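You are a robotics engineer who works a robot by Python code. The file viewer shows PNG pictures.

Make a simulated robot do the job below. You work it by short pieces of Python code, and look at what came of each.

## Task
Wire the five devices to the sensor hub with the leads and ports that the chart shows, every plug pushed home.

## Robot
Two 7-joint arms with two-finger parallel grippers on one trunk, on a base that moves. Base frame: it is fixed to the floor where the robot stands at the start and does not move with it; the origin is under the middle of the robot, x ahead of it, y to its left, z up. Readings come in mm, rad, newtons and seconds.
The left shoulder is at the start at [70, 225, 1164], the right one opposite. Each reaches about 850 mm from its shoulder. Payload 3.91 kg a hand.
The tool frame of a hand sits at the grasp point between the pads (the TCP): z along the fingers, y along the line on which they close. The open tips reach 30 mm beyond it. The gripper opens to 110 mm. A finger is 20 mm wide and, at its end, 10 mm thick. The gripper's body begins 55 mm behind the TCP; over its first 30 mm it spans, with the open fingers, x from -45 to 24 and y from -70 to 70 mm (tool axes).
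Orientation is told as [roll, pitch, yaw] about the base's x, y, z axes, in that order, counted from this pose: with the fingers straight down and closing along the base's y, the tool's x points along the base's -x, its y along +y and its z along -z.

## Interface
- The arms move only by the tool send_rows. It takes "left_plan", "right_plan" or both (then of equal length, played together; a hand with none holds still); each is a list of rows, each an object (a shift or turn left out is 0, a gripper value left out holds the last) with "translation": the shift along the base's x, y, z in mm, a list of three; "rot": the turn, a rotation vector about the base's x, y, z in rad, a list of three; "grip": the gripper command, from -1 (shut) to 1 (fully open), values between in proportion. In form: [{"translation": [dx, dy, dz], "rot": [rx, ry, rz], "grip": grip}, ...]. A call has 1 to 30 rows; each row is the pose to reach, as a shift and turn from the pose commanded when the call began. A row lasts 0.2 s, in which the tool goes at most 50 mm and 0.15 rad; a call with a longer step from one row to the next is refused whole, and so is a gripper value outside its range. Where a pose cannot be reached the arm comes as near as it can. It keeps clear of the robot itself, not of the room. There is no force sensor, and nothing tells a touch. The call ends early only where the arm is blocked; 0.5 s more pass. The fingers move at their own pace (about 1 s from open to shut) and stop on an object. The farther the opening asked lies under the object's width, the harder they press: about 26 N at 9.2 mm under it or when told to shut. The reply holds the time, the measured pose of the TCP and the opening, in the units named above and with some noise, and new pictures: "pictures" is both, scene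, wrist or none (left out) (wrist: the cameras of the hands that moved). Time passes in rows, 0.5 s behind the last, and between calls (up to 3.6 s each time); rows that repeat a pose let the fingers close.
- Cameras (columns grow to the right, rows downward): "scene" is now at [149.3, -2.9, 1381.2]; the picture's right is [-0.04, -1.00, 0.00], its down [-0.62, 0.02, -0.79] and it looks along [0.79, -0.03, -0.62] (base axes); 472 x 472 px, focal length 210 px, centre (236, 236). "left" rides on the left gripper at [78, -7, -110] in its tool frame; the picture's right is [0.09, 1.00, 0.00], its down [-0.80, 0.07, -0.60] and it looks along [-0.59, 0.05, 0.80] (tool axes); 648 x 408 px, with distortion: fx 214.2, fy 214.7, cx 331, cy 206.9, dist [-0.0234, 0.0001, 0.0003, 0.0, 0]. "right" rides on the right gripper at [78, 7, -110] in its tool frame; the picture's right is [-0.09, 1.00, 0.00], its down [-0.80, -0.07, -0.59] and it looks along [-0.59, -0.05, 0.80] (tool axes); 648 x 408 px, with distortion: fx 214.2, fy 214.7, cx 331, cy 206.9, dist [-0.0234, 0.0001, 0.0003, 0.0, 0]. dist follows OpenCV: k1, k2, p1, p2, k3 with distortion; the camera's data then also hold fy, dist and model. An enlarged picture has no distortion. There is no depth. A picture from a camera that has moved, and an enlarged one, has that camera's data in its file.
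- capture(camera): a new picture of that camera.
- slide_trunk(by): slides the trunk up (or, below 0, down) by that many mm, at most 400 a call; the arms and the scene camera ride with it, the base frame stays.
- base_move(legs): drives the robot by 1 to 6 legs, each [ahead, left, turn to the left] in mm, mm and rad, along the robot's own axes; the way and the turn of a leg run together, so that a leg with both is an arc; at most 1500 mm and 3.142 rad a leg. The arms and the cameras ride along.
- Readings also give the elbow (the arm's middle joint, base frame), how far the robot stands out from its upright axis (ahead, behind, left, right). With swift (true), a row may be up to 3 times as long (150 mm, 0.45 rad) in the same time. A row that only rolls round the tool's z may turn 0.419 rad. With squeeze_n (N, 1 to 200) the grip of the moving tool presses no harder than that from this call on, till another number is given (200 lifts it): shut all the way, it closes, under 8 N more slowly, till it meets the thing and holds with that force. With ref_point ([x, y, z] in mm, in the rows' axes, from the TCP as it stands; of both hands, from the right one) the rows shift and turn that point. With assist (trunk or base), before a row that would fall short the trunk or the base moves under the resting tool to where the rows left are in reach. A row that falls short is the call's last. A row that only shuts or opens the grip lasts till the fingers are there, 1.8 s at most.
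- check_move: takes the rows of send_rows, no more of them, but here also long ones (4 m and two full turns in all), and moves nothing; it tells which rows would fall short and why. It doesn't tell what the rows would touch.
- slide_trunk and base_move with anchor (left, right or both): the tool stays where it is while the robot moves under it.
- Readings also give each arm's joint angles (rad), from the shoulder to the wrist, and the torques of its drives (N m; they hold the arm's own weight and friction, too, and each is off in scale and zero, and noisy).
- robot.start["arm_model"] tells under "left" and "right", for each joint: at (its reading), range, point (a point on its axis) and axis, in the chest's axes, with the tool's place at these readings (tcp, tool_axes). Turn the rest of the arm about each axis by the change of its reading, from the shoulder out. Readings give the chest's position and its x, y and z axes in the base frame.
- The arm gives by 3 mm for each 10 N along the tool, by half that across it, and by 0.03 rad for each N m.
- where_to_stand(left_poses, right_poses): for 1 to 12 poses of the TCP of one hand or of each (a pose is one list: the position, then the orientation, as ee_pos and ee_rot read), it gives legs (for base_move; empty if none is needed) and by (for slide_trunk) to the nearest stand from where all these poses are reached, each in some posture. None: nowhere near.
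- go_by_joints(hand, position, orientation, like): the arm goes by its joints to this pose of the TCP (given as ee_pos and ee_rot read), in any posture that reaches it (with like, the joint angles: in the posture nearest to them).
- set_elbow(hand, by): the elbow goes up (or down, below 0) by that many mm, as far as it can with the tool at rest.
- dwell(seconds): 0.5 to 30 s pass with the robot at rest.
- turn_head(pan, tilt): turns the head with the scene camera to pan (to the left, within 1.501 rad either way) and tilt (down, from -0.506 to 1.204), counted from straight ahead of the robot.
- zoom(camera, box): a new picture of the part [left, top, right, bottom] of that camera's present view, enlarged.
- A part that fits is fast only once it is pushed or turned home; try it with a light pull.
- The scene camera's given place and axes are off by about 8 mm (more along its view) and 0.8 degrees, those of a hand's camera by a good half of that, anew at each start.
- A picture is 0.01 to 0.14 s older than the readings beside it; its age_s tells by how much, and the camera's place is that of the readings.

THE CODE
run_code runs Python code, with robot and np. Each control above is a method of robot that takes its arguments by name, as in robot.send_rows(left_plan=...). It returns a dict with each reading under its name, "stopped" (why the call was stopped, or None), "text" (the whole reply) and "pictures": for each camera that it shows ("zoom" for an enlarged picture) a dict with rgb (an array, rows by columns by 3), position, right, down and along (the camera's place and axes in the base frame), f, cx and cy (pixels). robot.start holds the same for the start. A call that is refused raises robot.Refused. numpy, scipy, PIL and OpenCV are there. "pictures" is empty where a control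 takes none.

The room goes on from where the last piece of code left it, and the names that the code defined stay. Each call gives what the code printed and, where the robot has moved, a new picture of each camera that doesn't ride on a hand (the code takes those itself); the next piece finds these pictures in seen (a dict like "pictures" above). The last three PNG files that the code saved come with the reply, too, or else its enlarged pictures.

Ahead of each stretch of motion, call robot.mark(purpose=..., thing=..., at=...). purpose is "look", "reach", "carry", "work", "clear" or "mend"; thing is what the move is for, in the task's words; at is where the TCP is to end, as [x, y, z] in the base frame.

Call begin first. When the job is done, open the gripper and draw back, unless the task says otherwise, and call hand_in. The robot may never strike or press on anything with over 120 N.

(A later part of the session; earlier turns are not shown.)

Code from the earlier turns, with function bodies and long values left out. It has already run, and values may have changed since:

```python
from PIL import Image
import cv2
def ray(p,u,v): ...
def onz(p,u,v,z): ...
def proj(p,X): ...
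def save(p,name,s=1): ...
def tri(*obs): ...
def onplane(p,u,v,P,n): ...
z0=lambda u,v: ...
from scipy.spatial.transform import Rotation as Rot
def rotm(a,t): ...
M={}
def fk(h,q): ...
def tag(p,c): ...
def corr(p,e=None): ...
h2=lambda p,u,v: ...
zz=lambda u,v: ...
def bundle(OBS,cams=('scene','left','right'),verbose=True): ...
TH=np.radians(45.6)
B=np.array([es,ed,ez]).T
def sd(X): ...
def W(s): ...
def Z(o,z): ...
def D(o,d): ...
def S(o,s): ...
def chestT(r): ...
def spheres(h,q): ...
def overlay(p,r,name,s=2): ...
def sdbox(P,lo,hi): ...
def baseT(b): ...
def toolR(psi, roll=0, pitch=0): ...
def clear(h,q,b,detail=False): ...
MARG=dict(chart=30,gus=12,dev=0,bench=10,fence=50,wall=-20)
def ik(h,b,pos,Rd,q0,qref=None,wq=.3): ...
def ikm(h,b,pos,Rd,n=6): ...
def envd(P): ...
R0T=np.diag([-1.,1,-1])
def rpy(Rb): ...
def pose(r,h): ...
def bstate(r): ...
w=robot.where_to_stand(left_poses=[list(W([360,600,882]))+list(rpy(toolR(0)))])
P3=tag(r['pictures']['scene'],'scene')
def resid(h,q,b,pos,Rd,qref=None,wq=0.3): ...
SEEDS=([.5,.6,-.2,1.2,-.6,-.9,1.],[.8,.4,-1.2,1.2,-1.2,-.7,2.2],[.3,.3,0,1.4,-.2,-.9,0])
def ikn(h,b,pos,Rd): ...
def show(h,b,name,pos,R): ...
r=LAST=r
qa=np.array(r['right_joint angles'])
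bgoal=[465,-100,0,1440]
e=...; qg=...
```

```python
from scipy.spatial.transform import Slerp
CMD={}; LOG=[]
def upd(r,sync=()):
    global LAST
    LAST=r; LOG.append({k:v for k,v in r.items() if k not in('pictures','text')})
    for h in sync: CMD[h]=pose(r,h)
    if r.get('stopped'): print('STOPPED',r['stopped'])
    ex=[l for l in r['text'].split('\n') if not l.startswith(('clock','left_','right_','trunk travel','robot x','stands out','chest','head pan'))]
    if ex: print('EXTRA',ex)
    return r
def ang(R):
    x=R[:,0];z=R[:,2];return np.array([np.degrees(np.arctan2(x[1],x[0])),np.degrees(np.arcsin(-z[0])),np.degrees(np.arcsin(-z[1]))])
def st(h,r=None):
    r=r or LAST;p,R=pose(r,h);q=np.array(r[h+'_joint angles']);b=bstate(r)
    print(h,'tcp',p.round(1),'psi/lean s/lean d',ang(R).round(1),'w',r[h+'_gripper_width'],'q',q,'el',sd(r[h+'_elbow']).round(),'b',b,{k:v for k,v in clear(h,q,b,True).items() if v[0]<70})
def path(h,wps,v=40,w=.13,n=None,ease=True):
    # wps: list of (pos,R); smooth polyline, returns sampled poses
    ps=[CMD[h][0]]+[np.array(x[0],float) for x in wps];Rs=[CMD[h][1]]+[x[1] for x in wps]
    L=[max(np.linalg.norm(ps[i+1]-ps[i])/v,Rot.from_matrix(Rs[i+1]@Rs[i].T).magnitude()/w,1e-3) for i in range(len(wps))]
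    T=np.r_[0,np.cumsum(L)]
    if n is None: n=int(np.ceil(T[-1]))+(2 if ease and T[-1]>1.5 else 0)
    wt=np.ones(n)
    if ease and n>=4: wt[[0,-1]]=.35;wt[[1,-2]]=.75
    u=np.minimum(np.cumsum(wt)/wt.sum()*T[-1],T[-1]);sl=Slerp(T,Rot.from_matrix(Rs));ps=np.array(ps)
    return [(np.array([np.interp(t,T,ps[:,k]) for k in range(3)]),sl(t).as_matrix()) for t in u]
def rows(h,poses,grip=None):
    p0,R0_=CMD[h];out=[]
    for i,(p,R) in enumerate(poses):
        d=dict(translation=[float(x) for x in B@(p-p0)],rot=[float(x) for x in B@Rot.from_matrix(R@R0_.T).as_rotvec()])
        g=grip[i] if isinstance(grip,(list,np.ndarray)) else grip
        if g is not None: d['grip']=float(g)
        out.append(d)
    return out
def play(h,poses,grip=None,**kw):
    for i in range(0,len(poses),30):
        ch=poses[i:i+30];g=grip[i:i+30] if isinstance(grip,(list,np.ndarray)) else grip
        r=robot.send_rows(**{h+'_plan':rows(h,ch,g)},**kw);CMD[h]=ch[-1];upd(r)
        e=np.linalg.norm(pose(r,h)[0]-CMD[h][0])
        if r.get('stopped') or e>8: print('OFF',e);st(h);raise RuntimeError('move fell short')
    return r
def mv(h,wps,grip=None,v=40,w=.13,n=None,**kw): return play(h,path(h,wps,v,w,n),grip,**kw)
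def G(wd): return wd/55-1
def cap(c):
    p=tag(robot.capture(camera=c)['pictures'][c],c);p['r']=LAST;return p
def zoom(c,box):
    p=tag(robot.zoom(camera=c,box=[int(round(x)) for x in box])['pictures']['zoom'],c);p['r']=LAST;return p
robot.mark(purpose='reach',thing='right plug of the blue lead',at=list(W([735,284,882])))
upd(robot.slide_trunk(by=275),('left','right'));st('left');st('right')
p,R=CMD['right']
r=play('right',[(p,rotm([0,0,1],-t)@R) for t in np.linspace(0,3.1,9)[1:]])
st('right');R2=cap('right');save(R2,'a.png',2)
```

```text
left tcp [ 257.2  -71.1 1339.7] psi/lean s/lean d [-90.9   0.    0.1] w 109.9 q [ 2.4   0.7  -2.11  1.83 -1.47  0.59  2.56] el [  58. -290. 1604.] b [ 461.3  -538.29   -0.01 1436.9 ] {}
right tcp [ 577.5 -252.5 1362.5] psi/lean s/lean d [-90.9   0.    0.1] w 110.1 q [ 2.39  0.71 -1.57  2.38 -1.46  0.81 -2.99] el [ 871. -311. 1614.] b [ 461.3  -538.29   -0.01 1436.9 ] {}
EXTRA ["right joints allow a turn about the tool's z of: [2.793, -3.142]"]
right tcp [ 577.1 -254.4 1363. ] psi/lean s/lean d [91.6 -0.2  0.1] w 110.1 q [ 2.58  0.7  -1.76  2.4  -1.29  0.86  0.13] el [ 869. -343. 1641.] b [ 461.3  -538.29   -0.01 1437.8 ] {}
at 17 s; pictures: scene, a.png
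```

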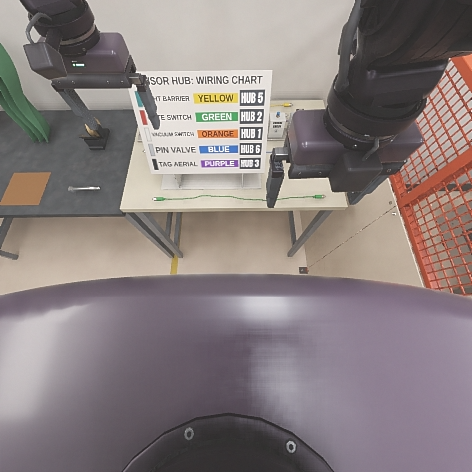

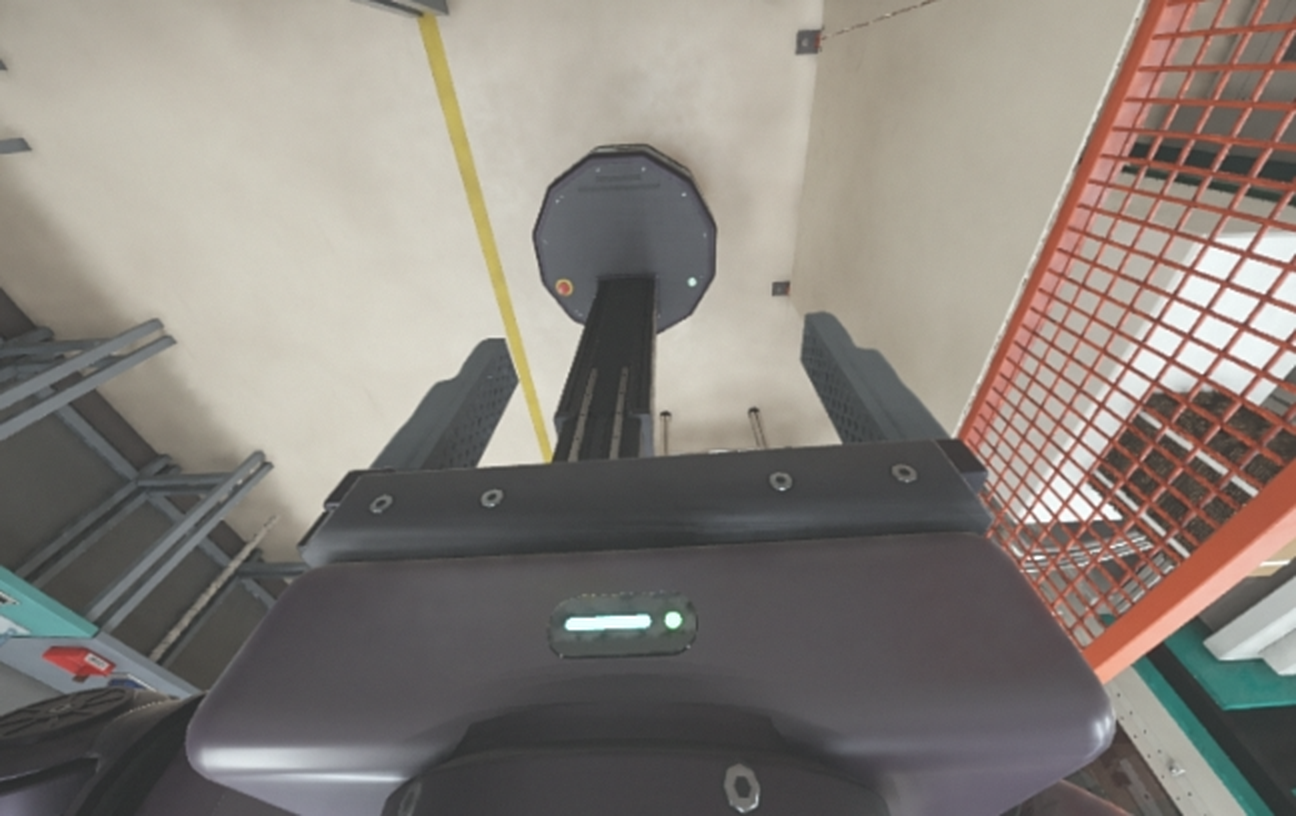

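```python
for z in (150,250,350): print(z,[Z(h2(R2,u,v),z)[:2]-bstate(LAST)[:2] for u,v in [(535,238),(716,233),(622,148),(598,279),(655,278)]])
print('col top',D(h2(R2,557,415),-538-100),D(h2(R2,650,415),-538-100))
P4=tag(seen['scene'],'scene')
for b in ([465,20,0,1440],[350,20,0,1440],[560,20,0,1440]):
    print(b)
    for n,pos,R in [('blue',[735,284,882],toolR(180)),('pur',[806,468,882],toolR(180)),('ora',[704,502,882],toolR(180)),('yel',[735,570,882],toolR(180,-12)),('h2',[416,317,920],toolR(-90)),('h5',[542,317,920],toolR(-90)),('VS',[655,317,920],toolR(-90)),('TA',[839,317,920],toolR(-90))]:
        show('right',b,n,pos,R)
    for n,pos,R in [('blue',[86,286,882],toolR(0)),('pur',[161,468,882],toolR(0)),('ora',[60,524,882],toolR(0)),('LB',[134,317,920],toolR(-90)),('GS',[256,317,920],toolR(-90)),('h1',[373,317,920],toolR(-90)),('h3',[458,317,920],toolR(-90)),('h6',[584,317,920],toolR(-90))]:
        show('left',b,n,pos,R)
```

```text
150 [array([-283.99,   43.82]), array([253.22,  29.5 ]), array([ -0.42, 258.94]), array([-113.68,  -89.33]), array([ 65.22, -95.49])]
250 [array([-253.49,   67.78]), array([243.22,  54.53]), array([  8.7 , 266.68]), array([-96.02, -55.34]), array([ 69.4 , -61.03])]
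350 [array([-222.99,   91.74]), array([233.22,  79.57]), array([ 17.82, 274.42]), array([-78.36, -21.34]), array([ 73.57, -26.57])]
col top [ 359.3  -638.    847.18] [ 531.34 -638.    858.32]
[465, 20, 0, 1440]
right blue [-0.49  0.35  0.07  1.83 -1.   -1.16  2.62] 0.0 0.0 {'dev': (-5, 'body')}
right pur [ 0.1  -0.03  0.28  1.33  0.37 -1.42  0.93] 0.0 0.0 {'chart': (55, 'el'), 'dev': (-13, 'body')}
right ora [ 0.19  0.13  0.01  1.22 -0.68 -1.37  2.2 ] 0.0 0.0 {'dev': (18, 'body'), 'wall': (37, 'body')}
right yel [ 0.25  0.01  0.12  1.13 -0.02 -1.17  1.47] 0.0 0.0 {'chart': (55, 'el'), 'dev': (54, 'j5'), 'wall': (-10, 'body')}
right h2 [ 0.83  0.11 -1.64  1.44 -1.3  -0.7   2.83] 0.1 0.7 {'chart': (54, 'fa'), 'gus': (54, 'cam'), 'dev': (31, 'body')}
right h5 [ 0.81  0.53 -1.61  1.75 -1.22 -0.71  2.67] 0.0 0.0 {'chart': (58, 'cam'), 'gus': (2, 'cam'), 'dev': (29, 'body')}
right VS [-0.42  0.09  0.01  1.92 -0.83 -1.46  0.85] 0.0 0.0 {'dev': (9, 'body')}
right TA [-0.35  0.58  0.22  1.72 -1.39 -0.95  1.32] 1.2 12.7 {'dev': (7, 'body'), 'fence': (35, 'j5')}
left blue [-0.48  0.65  0.13  1.69 -1.11 -0.84  2.75] 0.0 0.0 {'gus': (57, 'cam'), 'dev': (0, 'body')}
left pur [ 0.33  0.61 -0.48  1.2  -1.19 -0.83  3.  ] 1.3 13.8 {'chart': (28, 'el'), 'dev': (-10, 'body')}
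left ora [ 0.75  0.68 -0.97  0.72 -1.09 -0.39  2.89] 0.1 1.4 {'chart': (49, 'el'), 'dev': (52, 'body'), 'wall': (15, 'body')}
left LB [-0.26  0.89 -0.21  1.81 -1.22 -0.75  1.65] 0.0 0.0 {'chart': (56, 'fa'), 'dev': (22, 'body')}
left GS [ 1.34  0.78 -2.32  1.93 -0.74 -0.43  2.59] 0.0 0.0 {'chart': (54, 'j5'), 'gus': (-10, 'cam'), 'dev': (10, 'body')}
left h1 [ 1.01  0.54 -1.87  1.8  -1.08 -0.59  2.75] 0.0 0.0 {'chart': (55, 'fa'), 'dev': (29, 'body')}
left h3 [ 1.    0.26 -1.84  1.63 -1.17 -0.57  2.9 ] 0.1 1.1 {'chart': (53, 'ua'), 'gus': (-2, 'cam'), 'dev': (31, 'body')}
left h6 [ 0.99 -0.17 -1.86  1.22 -1.2  -0.47  2.96] 0.2 2.4 {'chart': (51, 'ua'), 'gus': (58, 'cam'), 'dev': (11, 'body')}
[350, 20, 0, 1440]
right blue [-0.43  0.25  0.47  1.68 -1.16 -1.13  2.33] 0.0 0.0 {'dev': (-5, 'body')}
right pur [ 0.34  0.69 -0.24  0.9  -1.14 -0.75  2.56] 0.0 0.0 {'dev': (-13, 'body')}
right ora [ 0.36  0.48 -0.17  0.98 -1.12 -1.    2.62] 0.0 0.0 {'dev': (18, 'body'), 'wall': (37, 'body')}
right yel [ 0.5   0.57 -0.42  0.83 -0.86 -0.68  2.52] 0.0 0.0 {'wall': (-10, 'body')}
right h2 [ 0.95  0.47 -1.78  1.75 -1.15 -0.62  2.77] 0.0 0.0 {'chart': (54, 'fa'), 'gus': (54, 'cam'), 'dev': (31, 'body')}
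right h5 [ 0.57  0.9  -1.33  1.88 -1.12 -0.71  2.3 ] 0.0 0.0 {'chart': (55, 'fa'), 'gus': (2, 'cam'), 'dev': (29, 'body')}
right VS [ 0.42  1.19 -1.18  1.88 -0.95 -0.54  2.  ] 0.0 0.0 {'dev': (9, 'body')}
right TA [ 0.28  1.43 -1.07  1.58 -0.79 -0.15  1.62] 0.1 0.6 {'dev': (8, 'body'), 'fence': (59, 'body')}
left blue [-0.48  0.34  0.06  1.83 -0.99 -1.17  2.63] 0.0 0.0 {'gus': (57, 'cam'), 'dev': (0, 'body')}
left pur [ 0.22  0.26 -0.27  1.25 -1.09 -1.23  2.85] 0.2 1.1 {'chart': (44, 'el'), 'dev': (-9, 'body')}
left ora [ 0.42  0.38 -0.25  0.95 -1.07 -1.06  2.67] 0.0 0.0 {'dev': (52, 'body'), 'wall': (15, 'body')}
left LB [ 0.47  0.96 -1.21  1.89 -1.11 -0.7   2.21] 0.0 0.0 {'chart': (58, 'cam'), 'dev': (22, 'body')}
left GS [ 0.86  0.58 -1.67  1.79 -1.17 -0.67  2.66] 0.0 0.0 {'chart': (55, 'fa'), 'gus': (-10, 'cam'), 'dev': (10, 'body')}
left h1 [ 0.91  0.18 -1.73  1.53 -1.25 -0.63  2.87] 0.1 0.8 {'chart': (51, 'ua'), 'dev': (28, 'body')}
left h3 [ 0.99 -0.13 -1.85  1.27 -1.21 -0.48  2.96] 0.1 2.4 {'chart': (50, 'ua'), 'gus': (-2, 'cam'), 'dev': (31, 'body')}
left h6 [ 0.28 -0.4  -1.05  0.94 -0.32 -1.4   1.41] 4.6 180.2 {'chart': (-34, 'fa'), 'gus': (-23, 'el'), 'dev': (13, 'body')}
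[560, 20, 0, 1440]
right blue [-0.54 -0.05 -0.23  1.87  0.65 -1.3   1.12] 0.0 0.0 {'dev': (-5, 'body')}
right pur [ 0.03 -0.05  0.04  1.4   0.36 -1.42  1.18] 0.0 0.0 {'dev': (-13, 'body')}
right ora [ 0.33  0.16 -0.33  1.11 -0.94 -1.26  2.75] 0.0 0.0 {'dev': (18, 'body'), 'wall': (37, 'body')}
right yel [ 0.25 -0.08 -0.08  1.12  0.2  -1.16  1.46] 0.0 0.0 {'dev': (55, 'j5'), 'wall': (-10, 'body')}
right h2 [ 0.85 -0.22 -1.67  1.08 -1.27 -0.65  2.81] 0.2 0.9 {'chart': (48, 'fa'), 'gus': (54, 'cam'), 'dev': (31, 'body')}
right h5 [-0.07  0.08 -0.69  1.65 -0.69 -1.54  1.39] 0.0 0.0 {'chart': (57, 'fa'), 'gus': (2, 'cam'), 'dev': (29, 'body')}
right VS [-0.31  0.17 -0.37  1.86 -0.62 -1.5   1.02] 0.0 0.0 {'dev': (9, 'body')}
right TA [-0.42 -0.08  0.35  1.92 -0.76 -1.47  0.41] 0.1 0.6 {'dev': (8, 'body'), 'fence': (59, 'body')}
left blue [-0.48  0.95  0.05  1.51 -1.02 -0.51  2.76] 0.0 0.1 {'chart': (52, 'fa'), 'gus': (57, 'cam'), 'dev': (0, 'body')}
left pur [ 0.51  0.84 -0.83  1.07 -1.1  -0.45  3.  ] 1.9 43.5 {'chart': (2, 'fa'), 'dev': (-9, 'body')}
left ora [ 0.93  0.34  1.19  0.16  0.95 -0.6  -0.17] 0.2 2.3 {'chart': (40, 'el'), 'dev': (52, 'body'), 'wall': (15, 'body')}
left LB [ 1.38  1.34 -2.33  1.74 -0.64 -0.18  1.9 ] 0.5 4.8 {'chart': (32, 'fa'), 'dev': (22, 'body')}
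left GS [ 1.45  1.04 -2.46  1.91 -0.62 -0.34  2.3 ] 0.6 4.4 {'chart': (37, 'fa'), 'gus': (-9, 'cam'), 'dev': (10, 'body')}
left h1 [ 1.27  0.75 -2.21  1.92 -0.81 -0.47  2.62] 0.0 0.0 {'chart': (55, 'fa'), 'dev': (29, 'body')}
left h3 [ 1.05  0.56 -1.92  1.82 -1.05 -0.57  2.75] 0.0 0.0 {'chart': (55, 'el'), 'gus': (-2, 'cam'), 'dev': (31, 'body')}
left h6 [ 0.99  0.15 -1.83  1.54 -1.19 -0.56  2.93] 0.1 1.6 {'chart': (51, 'ua'), 'gus': (58, 'cam'), 'dev': (11, 'body')}
at 17 s; pictures: none, as the robot has not moved
```

```python
b=bstate(LAST)
def simj(h,qa,qg,b,n=11,pr=True):
    R,t=baseT(b);mn={}
    for u in np.linspace(0,1,n):
        q=qa+(qg-qa)*u;P,A,tcp,Rt,_=fk(h,q);cl=clear(h,q,b,True)
        for k,v in cl.items():
            if k not in mn or v[0]<mn[k][0]: mn[k]=v
        if pr: print(round(u,1),(R@tcp+t).round(),ang(R@Rt).round(),'el',(R@P[3]+t).round(),{k:v for k,v in cl.items() if v[0]<80})
    return mn
qn=np.array([-.5,.1,0.,2.1,0,-1.6,1.57])
qg,e,c=ik('right',b,[676,-264,1020],toolR(180),qn,qn,1.);print(qg,e)
q1,e,c=ik('right',b,[600,-240,1030],toolR(-45),np.array([1.4,.4,-2,1.8,-1,-.2,2.4]),np.array([1.6,.5,-2,1.8,-1,0,2.4]),1.);print(q1,e,clear('right',q1,b,True))
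simj('right',q1,qg,b)
```

```text
[-0.59  0.05 -0.07  2.31  0.03 -1.72  1.61] 0.018638757627353782
[ 1.61  0.61 -2.2   2.18 -1.03 -0.31  2.25] 0.004445368951153919 {'chart': (285, 'body'), 'gus': (324, 'body'), 'dev': (540, 'body'), 'bench': (289, 'body'), 'fence': (131, 'el'), 'wall': (784, 'j5')}
0.0 [ 600. -240. 1030.] [-45.  -0.   0.] el [ 849. -218. 1436.] {}
0.1 [ 491. -262. 1039.] [-43.  16.  -2.] el [ 832. -215. 1382.] {}
0.2 [ 397. -279. 1077.] [-48.  31.  -5.] el [ 816. -224. 1328.] {}
0.3 [ 329. -278. 1133.] [-62.  44. -10.] el [ 800. -246. 1275.] {}
0.4 [ 297. -253. 1190.] [-82.  50. -17.] el [ 784. -280. 1228.] {}
0.5 [ 303. -207. 1229.] [-102.   48.  -27.] el [ 769. -324. 1189.] {}
0.6 [ 344. -157. 1234.] [-119.   39.  -36.] el [ 754. -377. 1161.] {}
0.7 [ 414. -124. 1202.] [-135.   27.  -39.] el [ 740. -437. 1144.] {}
0.8 [ 500. -125. 1142.] [-150.   15.  -32.] el [ 726. -499. 1141.] {}
0.9 [ 591. -172. 1074.] [-165.    6.  -18.] el [ 712. -562. 1152.] {}
1.0 [ 676. -264. 1020.] [-180.   -0.    0.] el [ 699. -622. 1178.] {}
at 17 s; pictures: none, as the robot has not moved
```

```python
p,R=CMD['right']
wps=[([590,-245,1250],toolR(50)),([620,-245,1120],toolR(5)),([640,-250,1020],toolR(-40))]
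ps=path('right',wps,v=45,w=.145)
print(len(ps),robot.check_move(right_plan=rows('right',ps))['text'])
play('right',ps,grip=G(40));st('right')
```

```text
18 every row is in reach
EXTRA ["right joints allow a turn about the tool's z of: [1.047, -5.061]"]
right tcp [ 639.2 -252.1 1020.8] psi/lean s/lean d [-40.1  -0.    0.2] w 40.3 q [ 1.55  0.8  -2.2   2.24 -1.05 -0.39  2.02] el [ 895. -256. 1424.] b [ 461.3  -538.29   -0.01 1439.  ] {}
at 21 s; pictures: scene
```

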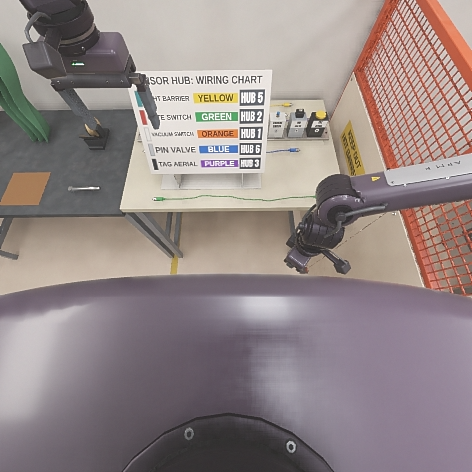

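```python
def jac(h,q):
    P,A,tcp,Rt,_=fk(h,q);return np.r_[np.cross(A,tcp-P).T,200*A.T]
def ikl(h,q,pc,Rc,it=6):
    for _ in range(it):
        P,A,tcp,Rt,_=fk(h,q);e=np.r_[pc-tcp,200*Rot.from_matrix(Rc@Rt.T).as_rotvec()];J=jac(h,q)
        q=q+J.T@np.linalg.solve(J@J.T+1*np.eye(6),e)
    return q
def family(h,q,b,sgn,n=40,step=.12,every=3):
    P,A,pc,Rc,_=fk(h,q);R,t=baseT(b);prev=None;out=[]
    for i in range(n):
        nv=np.linalg.svd(jac(h,q))[2][-1]
        if prev is None:
            if (fk(h,q+1e-3*nv)[0][3][2]-fk(h,q)[0][3][2])*sgn<0: nv=-nv
        elif nv@prev<0: nv=-nv
        prev=nv;q=ikl(h,q+step*nv,pc,Rc,3);out.append(q)
        lim=np.any(q<M[h]['rng'][:,0])|np.any(q>M[h]['rng'][:,1])
        if every and i%every==0: print(q,'el',(R@fk(h,q)[0][3]+t).round(),'LIM' if lim else '',{k:v for k,v in clear(h,q,b,True).items() if v[0]<80})
    return out
_=family('right',np.array(LAST['right_joint angles']),bstate(LAST),-1,n=46)
Z6=zoom('scene',[255,90,345,180]);save(Z6,'a.png',2)
```

```text
[ 1.49  0.83 -2.12  2.23 -1.1  -0.41  2.  ] el [ 900. -261. 1412.]  {}
[ 1.28  0.9  -1.89  2.22 -1.23 -0.47  1.96] el [ 913. -283. 1376.]  {'fence': (46, 'el')}
[ 1.06  0.93 -1.64  2.21 -1.35 -0.52  1.92] el [ 918. -304. 1344.]  {'fence': (26, 'el')}
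[ 0.84  0.92 -1.39  2.19 -1.48 -0.58  1.88] el [ 917. -325. 1312.] LIM {'fence': (22, 'el')}
[ 0.63  0.88 -1.14  2.18 -1.6  -0.65  1.86] el [ 910. -347. 1280.] LIM {'fence': (23, 'el')}
[ 0.44  0.81 -0.91  2.16 -1.75 -0.73  1.84] el [ 895. -371. 1246.] LIM {'fence': (36, 'el')}
[ 0.27  0.69 -0.69  2.13 -1.93 -0.82  1.84] el [ 869. -395. 1212.] LIM {'fence': (59, 'el')}
[ 0.15  0.53 -0.52  2.1  -2.15 -0.92  1.88] el [ 832. -415. 1182.] LIM {}
[ 0.09  0.37 -0.39  2.07 -2.4  -1.    1.98] el [ 789. -429. 1159.] LIM {}
[ 0.05  0.22 -0.31  2.04 -2.66 -1.07  2.14] el [ 747. -437. 1147.] LIM {}
[ 0.03  0.09 -0.26  2.02 -2.93 -1.1   2.33] el [ 709. -442. 1141.] LIM {}
[ 0.01 -0.03 -0.23  2.02 -3.2  -1.11  2.53] el [ 675. -449. 1140.] LIM {}
[-0.03 -0.14 -0.2   2.03 -3.47 -1.09  2.74] el [ 641. -459. 1143.] LIM {}
[-0.07 -0.28 -0.15  2.05 -3.74 -1.04  2.92] el [ 602. -471. 1151.] LIM {}
[-0.11 -0.44 -0.08  2.08 -4.   -0.97  3.05] el [ 558. -480. 1168.] LIM {}
[-0.14 -0.63  0.02  2.12 -4.25 -0.86  3.12] el [ 510. -482. 1197.] LIM {}
at 21 s; pictures: a.png
```

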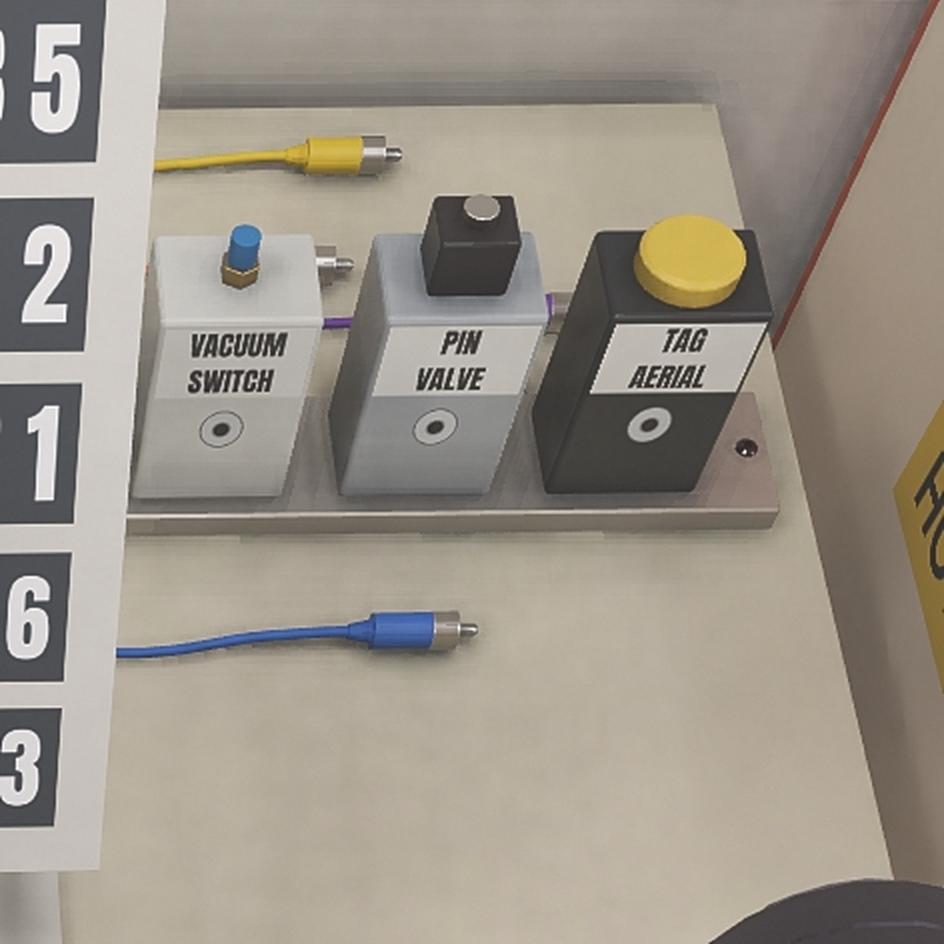

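```python
def jinfo(h,qa,qg,b,n=21):
    R,t=baseT(b);T=np.array([R@fk(h,qa+(qg-qa)*u)[2]+t for u in np.linspace(0,1,n)])
    a,c=T[0],T[-1];u=np.clip((T-a)@(c-a)/((c-a)@(c-a)+1e-9),0,1);dev=np.linalg.norm(T-a-u[:,None]*(c-a),axis=1).max()
    return round(dev),round(min(a[2],c[2])-T[:,2].min()),{k:v for k,v in simj(h,qa,qg,b,n,False).items() if v[0]<90}
b=bstate(LAST);qa=np.array(LAST['right_joint angles'])
for pos in ([676,-264,1020],[640,-230,1010],[600,-200,1000]):
  for qn in ([-.45,.45,0,2.,-1,-1.2,2.5],[-.3,.3,-.2,2.,-.6,-1.4,2.3],[-.4,.1,0,2.,-.3,-1.6,1.9]):
    qn=np.array(qn);qg,e,c=ik('right',b,pos,toolR(180),qn,qn,2.);print(pos,qg,round(e,2),jinfo('right',qa,qg,b))
print(robot.check_move(right_plan=rows('right',[(np.array([676,-264,1020.]),toolR(-110)),(np.array([676,-264,1020.]),toolR(180))]))['text'])
```

```text
[676, -264, 1020] [-0.56 -0.19  0.14  2.29 -0.56 -1.73  1.89] 0.1 (381, 0, {'fence': (81, 'el')})
[676, -264, 1020] [-0.57 -0.16  0.11  2.29 -0.48 -1.73  1.85] 0.06 (377, 0, {'fence': (80, 'el')})
[676, -264, 1020] [-0.59 -0.09  0.05  2.3  -0.31 -1.72  1.77] 0.03 (368, 0, {'fence': (79, 'el')})
[640, -230, 1010] [-0.42 -0.17  0.06  2.16 -0.69 -1.77  2.12] 0.06 (364, 0, {'fence': (82, 'el')})
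[640, -230, 1010] [-0.44 -0.1  -0.01  2.17 -0.51 -1.76  2.03] 0.03 (357, 0, {'fence': (81, 'el')})
[640, -230, 1010] [-0.45 -0.01 -0.09  2.18 -0.28 -1.74  1.91] 0.0 (348, 0, {'fence': (78, 'el')})
[600, -200, 1000] [-0.3  -0.14 -0.05  2.02 -0.75 -1.78  2.31] 0.05 (318, 0, {'fence': (83, 'el')})
[600, -200, 1000] [-0.31 -0.05 -0.14  2.04 -0.51 -1.76  2.17] 0.02 (310, 0, {'fence': (81, 'el')})
[600, -200, 1000] [-0.31  0.02 -0.22  2.05 -0.27 -1.75  2.04] 0.01 (303, 0, {'fence': (79, 'el')})
right hand would fall short: row 2 (row 2: joint 5, 7 at its end (1 is at the shoulder); short by 1.0 mm and 1.134 rad; another posture of the arm reaches the last pose; with assist the robot looks for a place from which the rows are in reach)
at 21 s; pictures: scene
```

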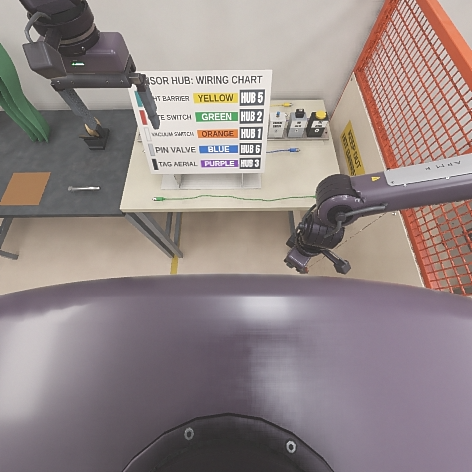

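```python
def lean(R,ls=0,ld=0):
    # lean the wrist toward +s by ls and toward +d by ld (deg)
    return Rot.from_rotvec(np.radians([-ld,ls,0])).as_matrix()@R
def follow(h,q,b,poses):
    R,t=baseT(b);Q=[]
    for p,Rd in poses:
        q=ikl(h,q,R.T@(p-t),R.T@Rd);Q.append(q)
    return Q
ps=path('right',[([600,-150,1000],lean(toolR(-80),5,-28))])
Q=follow('right',qa,b,ps);print(Q[-1],clear('right',Q[-1],b,True))
_=family('right',Q[-1],b,-1,n=36)
```

```text
[ 1.34  0.8  -2.15  2.09 -0.56 -0.86  2.3 ] {'chart': (252, 'body'), 'gus': (298, 'body'), 'dev': (503, 'body'), 'bench': (252, 'body'), 'fence': (62, 'el'), 'wall': (756, 'body')}
[ 1.28  0.84 -2.07  2.09 -0.57 -0.88  2.25] el [ 901. -273. 1369.]  {'fence': (50, 'el')}
[ 1.07  0.91 -1.83  2.08 -0.59 -0.91  2.1 ] el [ 914. -303. 1339.]  {'fence': (26, 'el')}
[ 0.84  0.94 -1.59  2.08 -0.6  -0.95  1.96] el [ 921. -332. 1312.]  {'fence': (16, 'el')}
[ 0.62  0.95 -1.35  2.08 -0.6  -0.99  1.82] el [ 921. -361. 1287.]  {'fence': (14, 'el')}
[ 0.4   0.92 -1.12  2.09 -0.59 -1.02  1.67] el [ 917. -391. 1263.]  {'fence': (16, 'el')}
[ 0.19  0.87 -0.9   2.09 -0.55 -1.06  1.49] el [ 906. -424. 1239.]  {'fence': (24, 'el')}
[ 0.    0.78 -0.71  2.09 -0.48 -1.09  1.28] el [ 889. -458. 1217.]  {'fence': (40, 'el')}
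[-0.15  0.67 -0.57  2.1  -0.38 -1.12  1.03] el [ 864. -493. 1197.]  {'fence': (63, 'el')}
[-0.26  0.54 -0.47  2.1  -0.24 -1.14  0.76] el [ 834. -523. 1182.]  {}
[-0.34  0.41 -0.41  2.1  -0.08 -1.15  0.48] el [ 800. -549. 1171.]  {}
[-0.4   0.28 -0.37  2.1   0.08 -1.15  0.2 ] el [ 762. -568. 1164.]  {}
[-0.44  0.14 -0.33  2.1   0.24 -1.14 -0.08] el [ 720. -582. 1161.]  {}
at 21 s; pictures: none, as the robot has not moved
```

```python
ps=path('right',[([470,-130,1000],lean(toolR(-85),12,-25))])
Q=follow('right',qa,b,ps);F=family('right',Q[-1],b,-1,n=36,every=4)
mn=min(clear('right',q,b,True)['fence'][0] for q in F);print(mn,min(q[4] for q in F))
if mn>45:
    play('right',ps);st('right')
    F=family('right',np.array(LAST['right_joint angles']),b,-1,n=36,every=0)
    mn=min(clear('right',q,b,True)['fence'][0] for q in F);print(mn)
    if mn>40:
        upd(robot.set_elbow(hand='right',by=1185-LAST['right_elbow'][2]));st('right');print(CMD['right'][0],ang(CMD['right'][1]))
```

```text
[ 1.21  0.46 -1.9   1.86 -0.76 -0.79  2.58] el [ 808. -217. 1336.]  {}
[ 0.94  0.54 -1.61  1.86 -0.81 -0.9   2.35] el [ 827. -257. 1282.]  {}
[ 0.67  0.55 -1.32  1.86 -0.8  -1.    2.09] el [ 830. -304. 1235.]  {}
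[ 0.42  0.51 -1.07  1.87 -0.73 -1.1   1.8 ] el [ 821. -353. 1197.]  {}
[ 0.22  0.44 -0.89  1.88 -0.57 -1.17  1.46] el [ 803. -401. 1171.]  {}
[ 0.06  0.36 -0.78  1.9  -0.33 -1.21  1.1 ] el [ 780. -441. 1155.]  {}
[-0.05  0.27 -0.72  1.91 -0.06 -1.23  0.74] el [ 754. -472. 1146.]  {}
[-0.14  0.16 -0.68  1.9   0.22 -1.22  0.38] el [ 722. -497. 1142.]  {}
[-0.21  0.02 -0.64  1.89  0.48 -1.19  0.01] el [ 680. -518. 1142.]  {}
104 -0.8128638911639348
EXTRA ["right joints allow a turn about the tool's z of: [3.316, -6.109]"]
right tcp [ 469.  -131.7 1002.6] psi/lean s/lean d [-87.5  11.5 -24.9] w 40.3 q [ 1.27  0.44 -1.96  1.89 -0.77 -0.79  2.66] el [ 802. -214. 1349.] b [ 461.3  -538.29   -0.01 1438.9 ] {}
103
right tcp [ 470.  -131.4 1001.2] psi/lean s/lean d [-87.4  11.5 -24.8] w 40.3 q [ 0.36  0.5  -1.01  1.9  -0.7  -1.14  1.72] el [ 817. -369. 1186.] b [ 461.3  -538.29   -0.01 1440.4 ] {}
[ 470. -130. 1000.] [-87.41  11.62 -24.8 ]
at 25 s; pictures: scene
```

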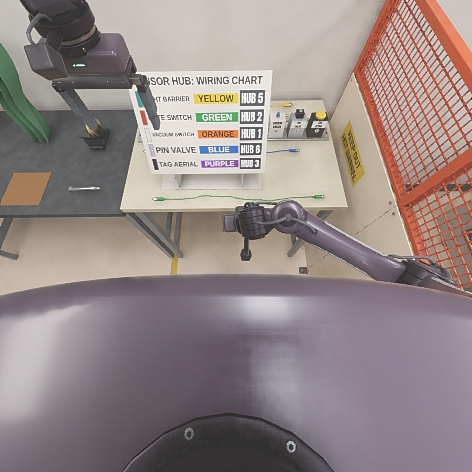

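```python
qa=np.array(LAST['right_joint angles']);b=bstate(LAST)
def sim(h,ps,b=None,q=None,every=3):
    b=bstate(LAST) if b is None else b; q=np.array(LAST[h+'_joint angles']) if q is None else q
    Q=follow(h,q,b,ps);R,t=baseT(b)
    for i,q in enumerate(Q):
        if i%every==every-1 or i==len(Q)-1: print(i,q,'el',(R@fk(h,q)[0][3]+t).round(),{k:v for k,v in clear(h,q,b,True).items() if v[0]<60})
    return Q
ps=path('right',[([590,-200,1000],lean(toolR(-115),0,-20)),([668,-264,1000],toolR(180,0,15))])
Q=sim('right',ps,every=2);print(robot.check_move(right_plan=rows('right',ps))['text'])
print(clear('right',Q[-1],[520,10,0,1440],True))
```

```text
1 [ 0.27  0.54 -0.94  1.94 -0.72 -1.18  1.81] el [ 830. -391. 1189.] {}
3 [ 0.06  0.6  -0.75  2.06 -0.81 -1.27  1.98] el [ 846. -443. 1187.] {}
5 [-0.15  0.57 -0.53  2.13 -0.89 -1.36  2.11] el [ 840. -495. 1182.] {}
7 [-0.25  0.48 -0.44  2.15 -0.85 -1.49  2.18] el [ 819. -523. 1175.] {}
9 [-0.33  0.42 -0.37  2.17 -0.78 -1.59  2.25] el [ 801. -545. 1172.] {}
11 [-0.39  0.36 -0.31  2.18 -0.7  -1.68  2.32] el [ 785. -563. 1171.] {}
13 [-0.44  0.3  -0.24  2.19 -0.61 -1.75  2.38] el [ 769. -578. 1171.] {}
15 [-0.47  0.26 -0.21  2.19 -0.57 -1.79  2.42] el [ 760. -585. 1172.] {}
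every row is in reach
{'chart': (56, 'j6'), 'gus': (103, 'cam'), 'dev': (73, 'body'), 'bench': (197, 'body'), 'fence': (103, 'el'), 'wall': (252, 'body')}
at 25 s; pictures: scene
```

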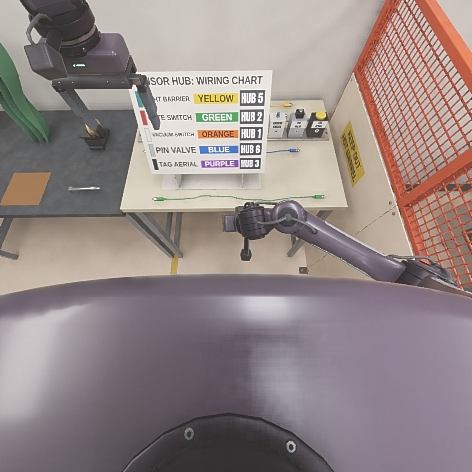

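```python
ps=path('right',[([610,-200,1000],lean(toolR(-115),0,-20)),([706,-264,1000],toolR(180,0,5))])
play('right',ps);st('right')
def drive_check(b1,n=12):
    b0=bstate(LAST);b1=np.array(b1,float)
    out={}
    for h in M:
        q=np.array(LAST[h+'_joint angles']);mn={}
        for u in np.linspace(0,1,n):
            for k,v in clear(h,q,b0+(b1-b0)*u,True).items():
                if k not in mn or v[0]<mn[k][0]: mn[k]=v
        print(h,mn);out[h]=min(v[0] for v in mn.values())
    return out
def drive(s,d,hd=0,**kw):
    b0=bstate(LAST);R,_=baseT(b0);v=R.T@[s-b0[0],d-b0[1],0];th=hd-b0[2]
    if abs(th)>1e-4:
        V=np.array([[np.sin(th),-(1-np.cos(th))],[1-np.cos(th),np.sin(th)]])/th;v=np.linalg.solve(V,v[:2])
    r=robot.base_move(legs=[[float(v[0]),float(v[1]),float(th)]],**kw);upd(r,('left','right'));print('base',bstate(r));return r
o=drive_check([520,10,0,1440],25)
if min(o.values())>35:
    r=drive(520,10);st('left');st('right');P5=tag(r['pictures']['scene'],'scene');save(P5,'a.png',2)
```

```text
EXTRA ["right joints allow a turn about the tool's z of: [1.92, 0.0]"]
right tcp [ 706.9 -267.3 1003.6] psi/lean s/lean d [179.9  -4.9   0. ] w 40.3 q [-0.54 -0.17  0.24  2.24 -0.84 -1.7   2.1 ] el [ 642. -604. 1173.] b [ 461.3  -538.29   -0.01 1438.2 ] {}
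left {'chart': (178, 'body'), 'gus': (232, 'body'), 'dev': (430, 'body'), 'bench': (528, 'sh'), 'fence': (573, 'sh'), 'wall': (107, 'j6')}
right {'chart': (49, 'cam'), 'gus': (123, 'cam'), 'dev': (78, 'body'), 'bench': (206, 'body'), 'fence': (155, 'j5'), 'wall': (257, 'body')}
base [ 524.63    5.62   -0.   1439.4 ]
left tcp [ 315.   473.  1341.3] psi/lean s/lean d [-90.3  -0.2   0.1] w 109.9 q [ 2.4   0.7  -2.11  1.83 -1.46  0.59  2.56] el [ 121.  255. 1606.] b [ 524.63    5.62   -0.   1439.4 ] {}
right tcp [ 764.3  280.2 1002.1] psi/lean s/lean d [-179.7   -5.    -0.1] w 40.3 q [-0.56 -0.11  0.19  2.25 -0.7  -1.68  2.04] el [ 719.  -64. 1174.] b [ 524.63    5.62   -0.   1439.4 ] {}
at 33 s; pictures: scene, a.png
```

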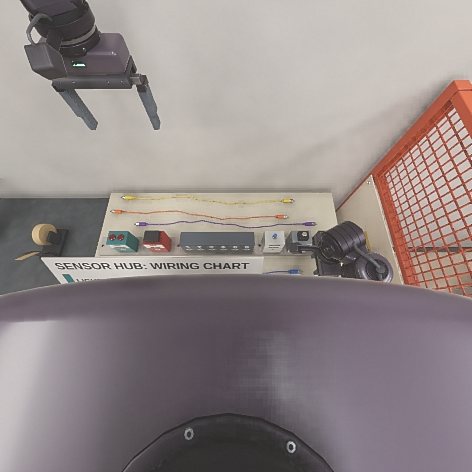

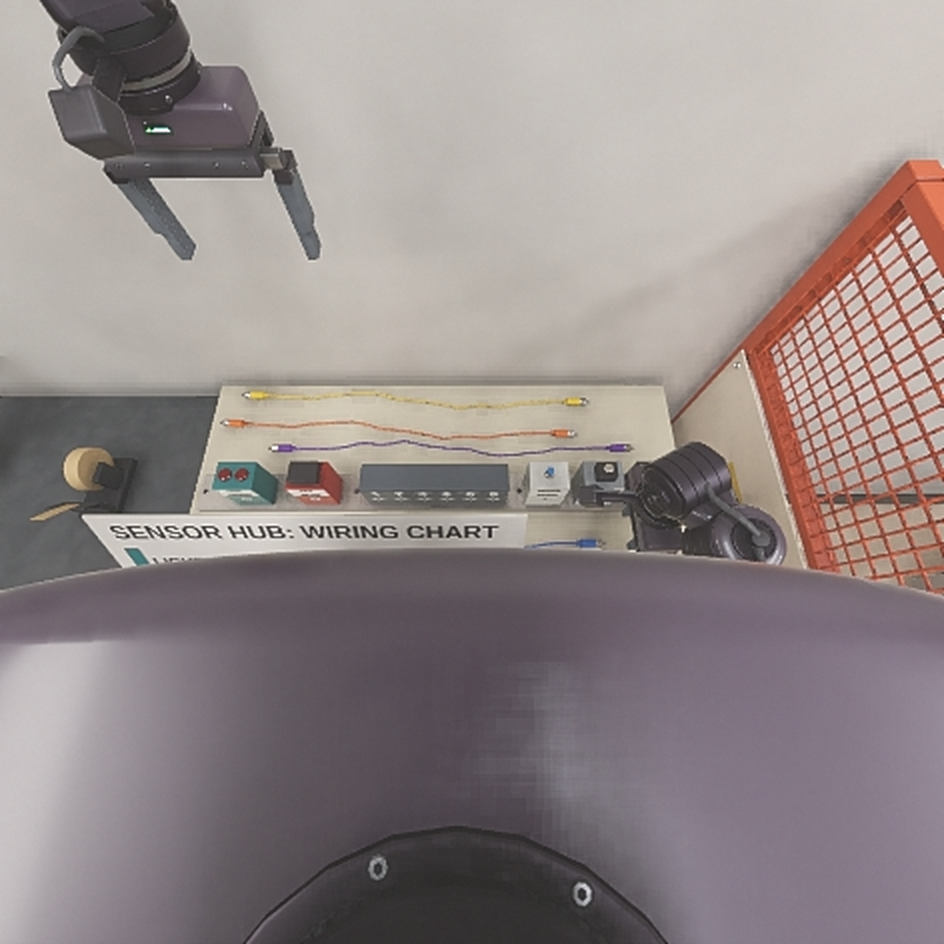

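```python
Z7=zoom('scene',[172,200,262,290]);save(Z7,'a.png',2)
Z8=zoom('scene',[92,180,182,270]);Z9=zoom('scene',[245,188,335,278])
Image.fromarray(np.hstack([cv2.resize(z['rgb'],None,fx=1.6,fy=1.6,interpolation=cv2.INTER_CUBIC) for z in (Z8,Z9)])).save('b.png')
R3=cap('right');L3=cap('left')
Image.fromarray(np.vstack([cv2.resize(z['rgb'],None,fx=1.7,fy=1.7,interpolation=cv2.INTER_CUBIC) for z in (R3,L3)])).save('c.png')
```

```text
at 33 s; pictures: a.png, b.png, c.png
```

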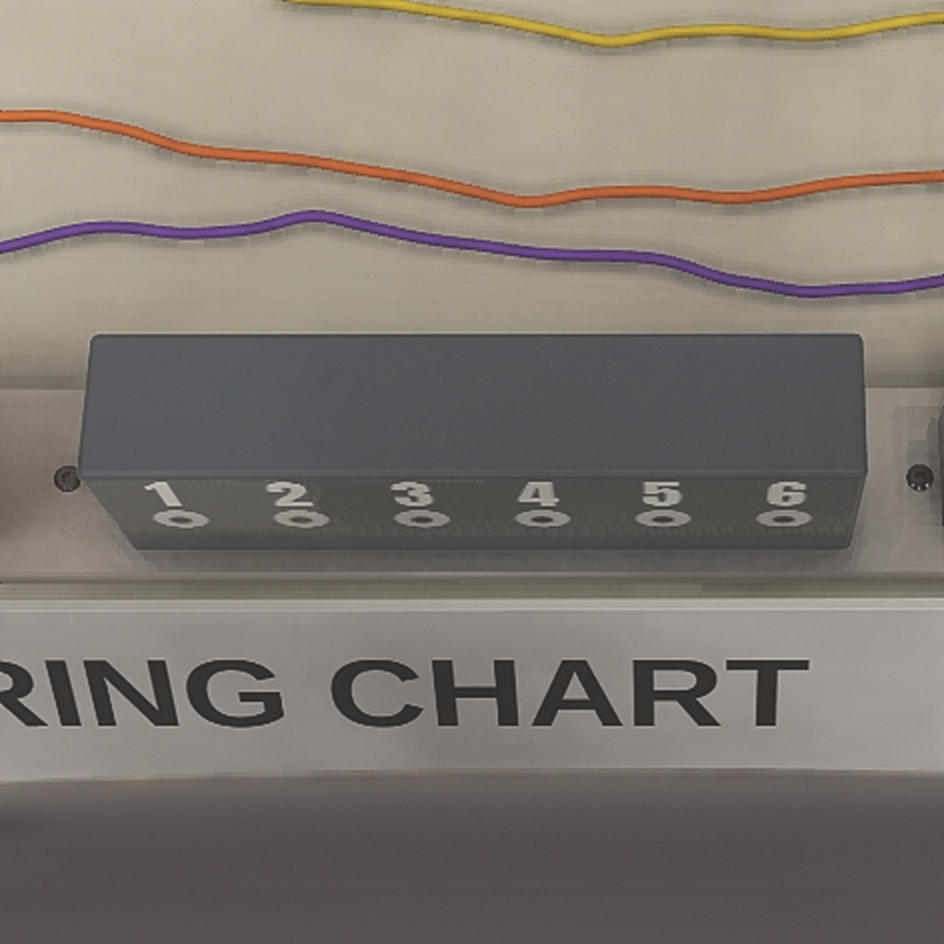

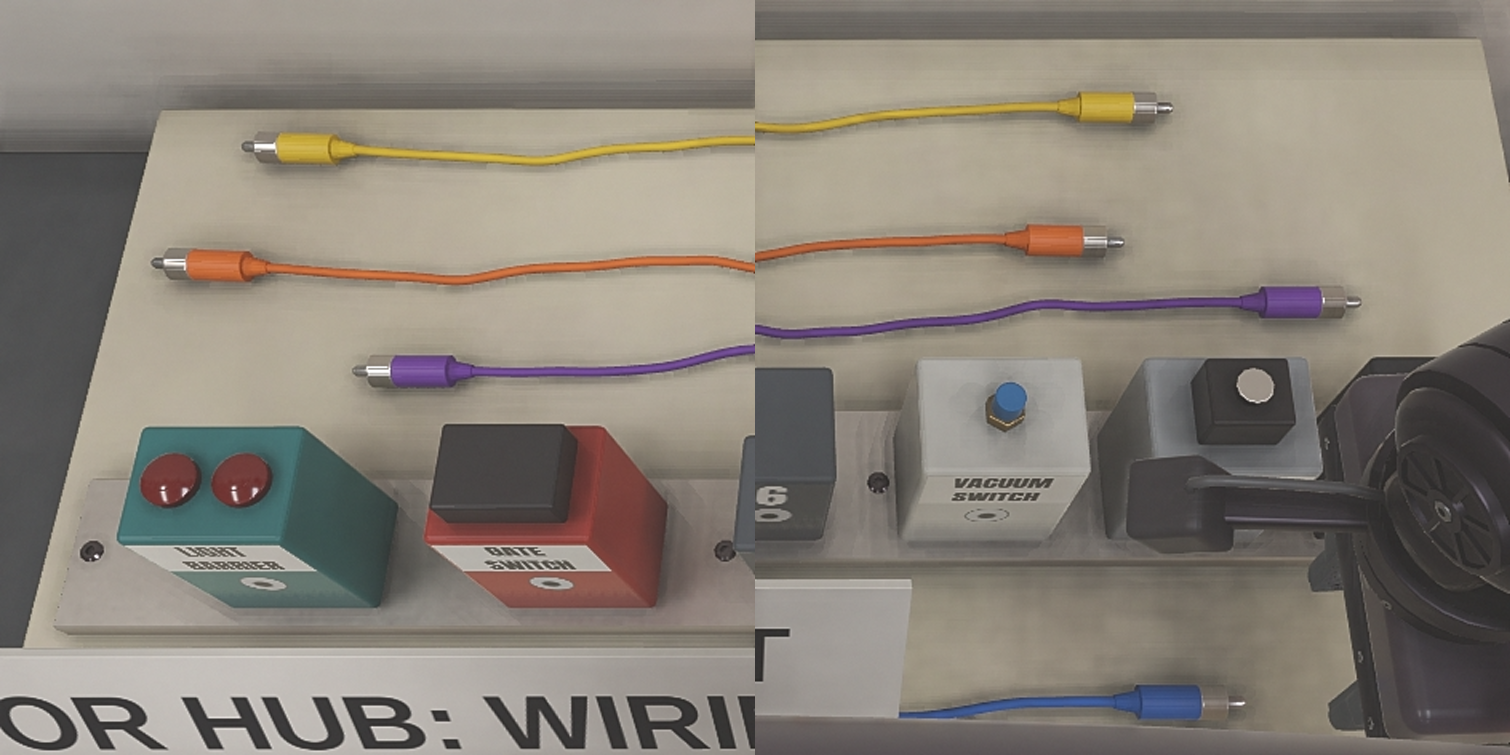

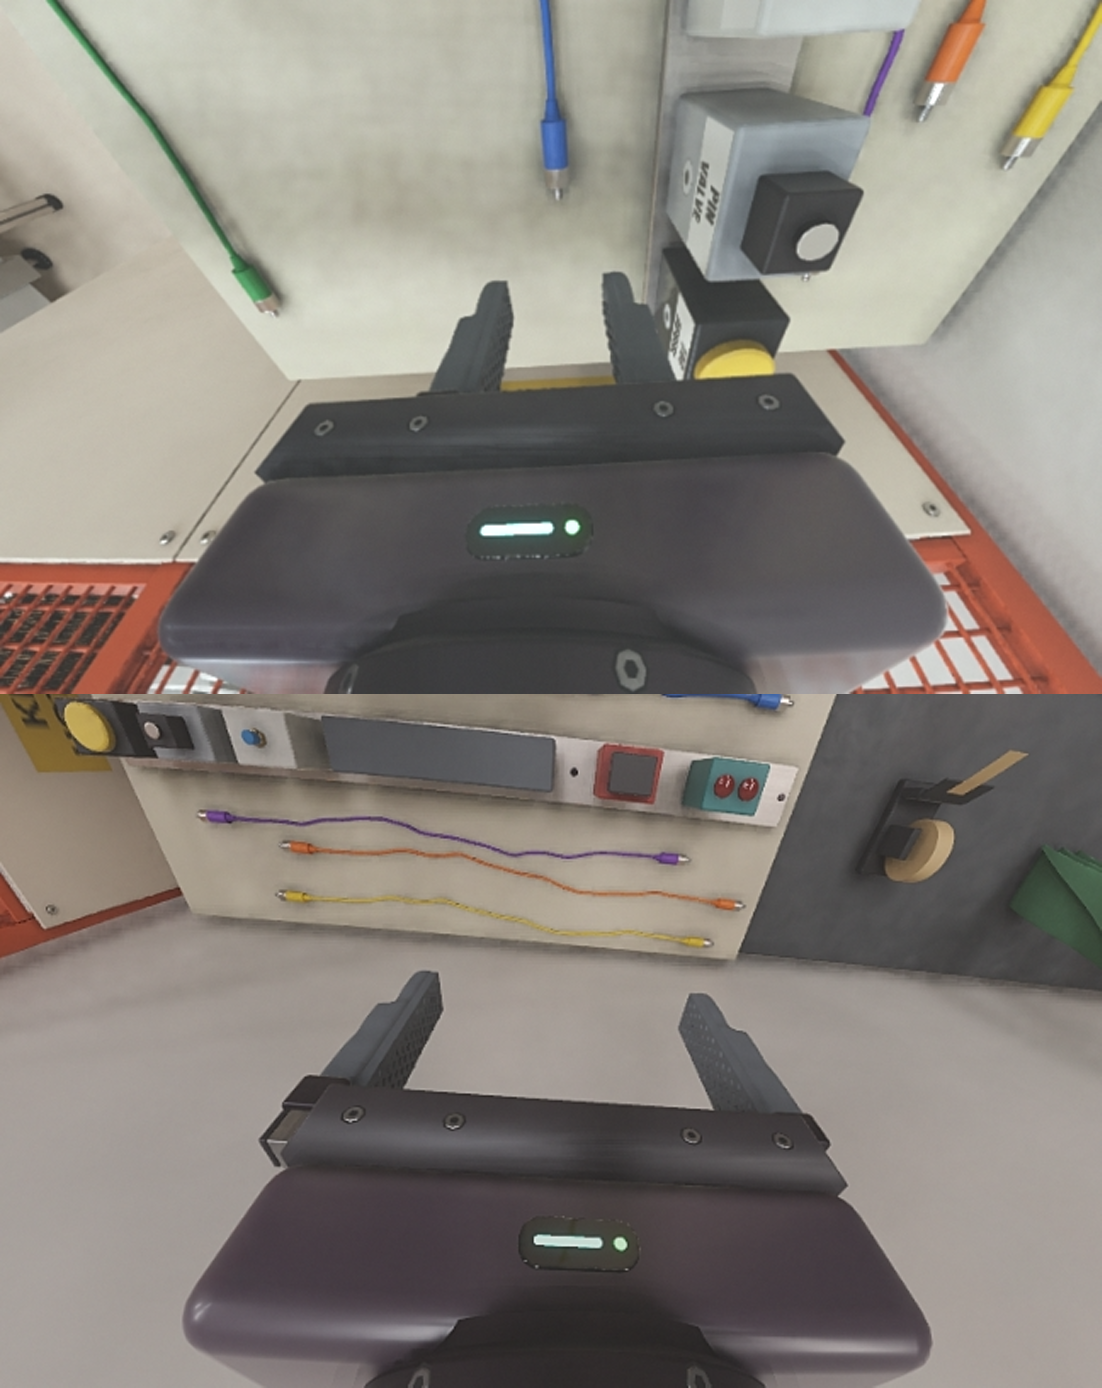

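```python
rs=[robot.capture(camera='right') for _ in range(6)]
print(rs[0].keys())
np.set_printoptions(precision=3,suppress=True)
for x in rs: 
    p=x['pictures']['right'];print(x.get('right_ee_pos'),x.get('right_ee_rot'),x.get('clock'),p['position'],p['along'])
np.set_printoptions(precision=2,suppress=True)
def zat(c,X,base,k=6):
    uv=proj(corr(base),W(X));H,Wd=base['rgb'].shape[:2];w,h=Wd/k/2,H/k/2
    u=np.clip(uv[0],w,Wd-w);v=np.clip(uv[1],h,H-h);return zoom(c,[u-w,v-h,u+w,v+h])
def montage(Zs,name,cols=2,marks=None):
    ims=[z['rgb'].copy() for z in Zs];H=max(i.shape[0] for i in ims);Wd=max(i.shape[1] for i in ims)
    rows_=(len(ims)+cols-1)//cols;out=np.zeros((H*rows_,Wd*cols,3),np.uint8);offs=[]
    for i,im in enumerate(ims):
        x,y=Wd*(i%cols),H*(i//cols);offs.append((x,y,im.shape[1],im.shape[0]))
        for X in (marks or []):
            q=corr(Zs[i])
            if (W(X)-q['position'])@q['along']>20:
                u,v=proj(q,W(X));cv2.drawMarker(im,(int(round(u)),int(round(v))),(255,0,255),cv2.MARKER_CROSS,9,1)
        out[y:y+im.shape[0],x:x+im.shape[1]]=im
    Image.fromarray(out).save(name)
    def pick(u,v):
        for z,(x,y,w,h) in zip(Zs,offs):
            if x<=u<x+w and y<=v<y+h: return (z,u-x,v-y)
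    return pick
pts=[[745,284,858],[747,358,897],[735,502,858],[766,575,858],[842,40,858],[839,358,897]]
ZR=[zat('right',X,R3) for X in pts];pkR=montage(ZR,'a.png')
pts=[[60,594,858],[30,524,858],[130,468,858],[766,575,858],[735,502,858],[830,468,858]]
ZL=[zat('left',X,L3) for X in pts];pkL=montage(ZL,'b.png')
print([z['rgb'].shape for z in ZR],[z['f'] for z in ZR])
```

```text
dict_keys(['stopped', 'text', 'taken', 'pictures'])
None None None [1187.3 -397.2 1105.2] [ 0.441 -0.495 -0.749]
None None None [1187.3 -397.2 1105.2] [ 0.441 -0.495 -0.749]
None None None [1187.3 -397.2 1105.2] [ 0.441 -0.495 -0.749]
None None None [1187.3 -397.2 1105.2] [ 0.441 -0.495 -0.749]
None None None [1187.3 -397.2 1105.2] [ 0.441 -0.495 -0.749]
None None None [1187.3 -397.2 1105.2] [ 0.441 -0.495 -0.749]
[(411, 648, 3), (411, 648, 3), (411, 648, 3), (411, 648, 3), (411, 648, 3), (411, 648, 3)] [1267.0, 1252.4, 1151.4, 1105.8, 1226.0, 1271.7]
at 33 s; pictures: a.png, b.png
```

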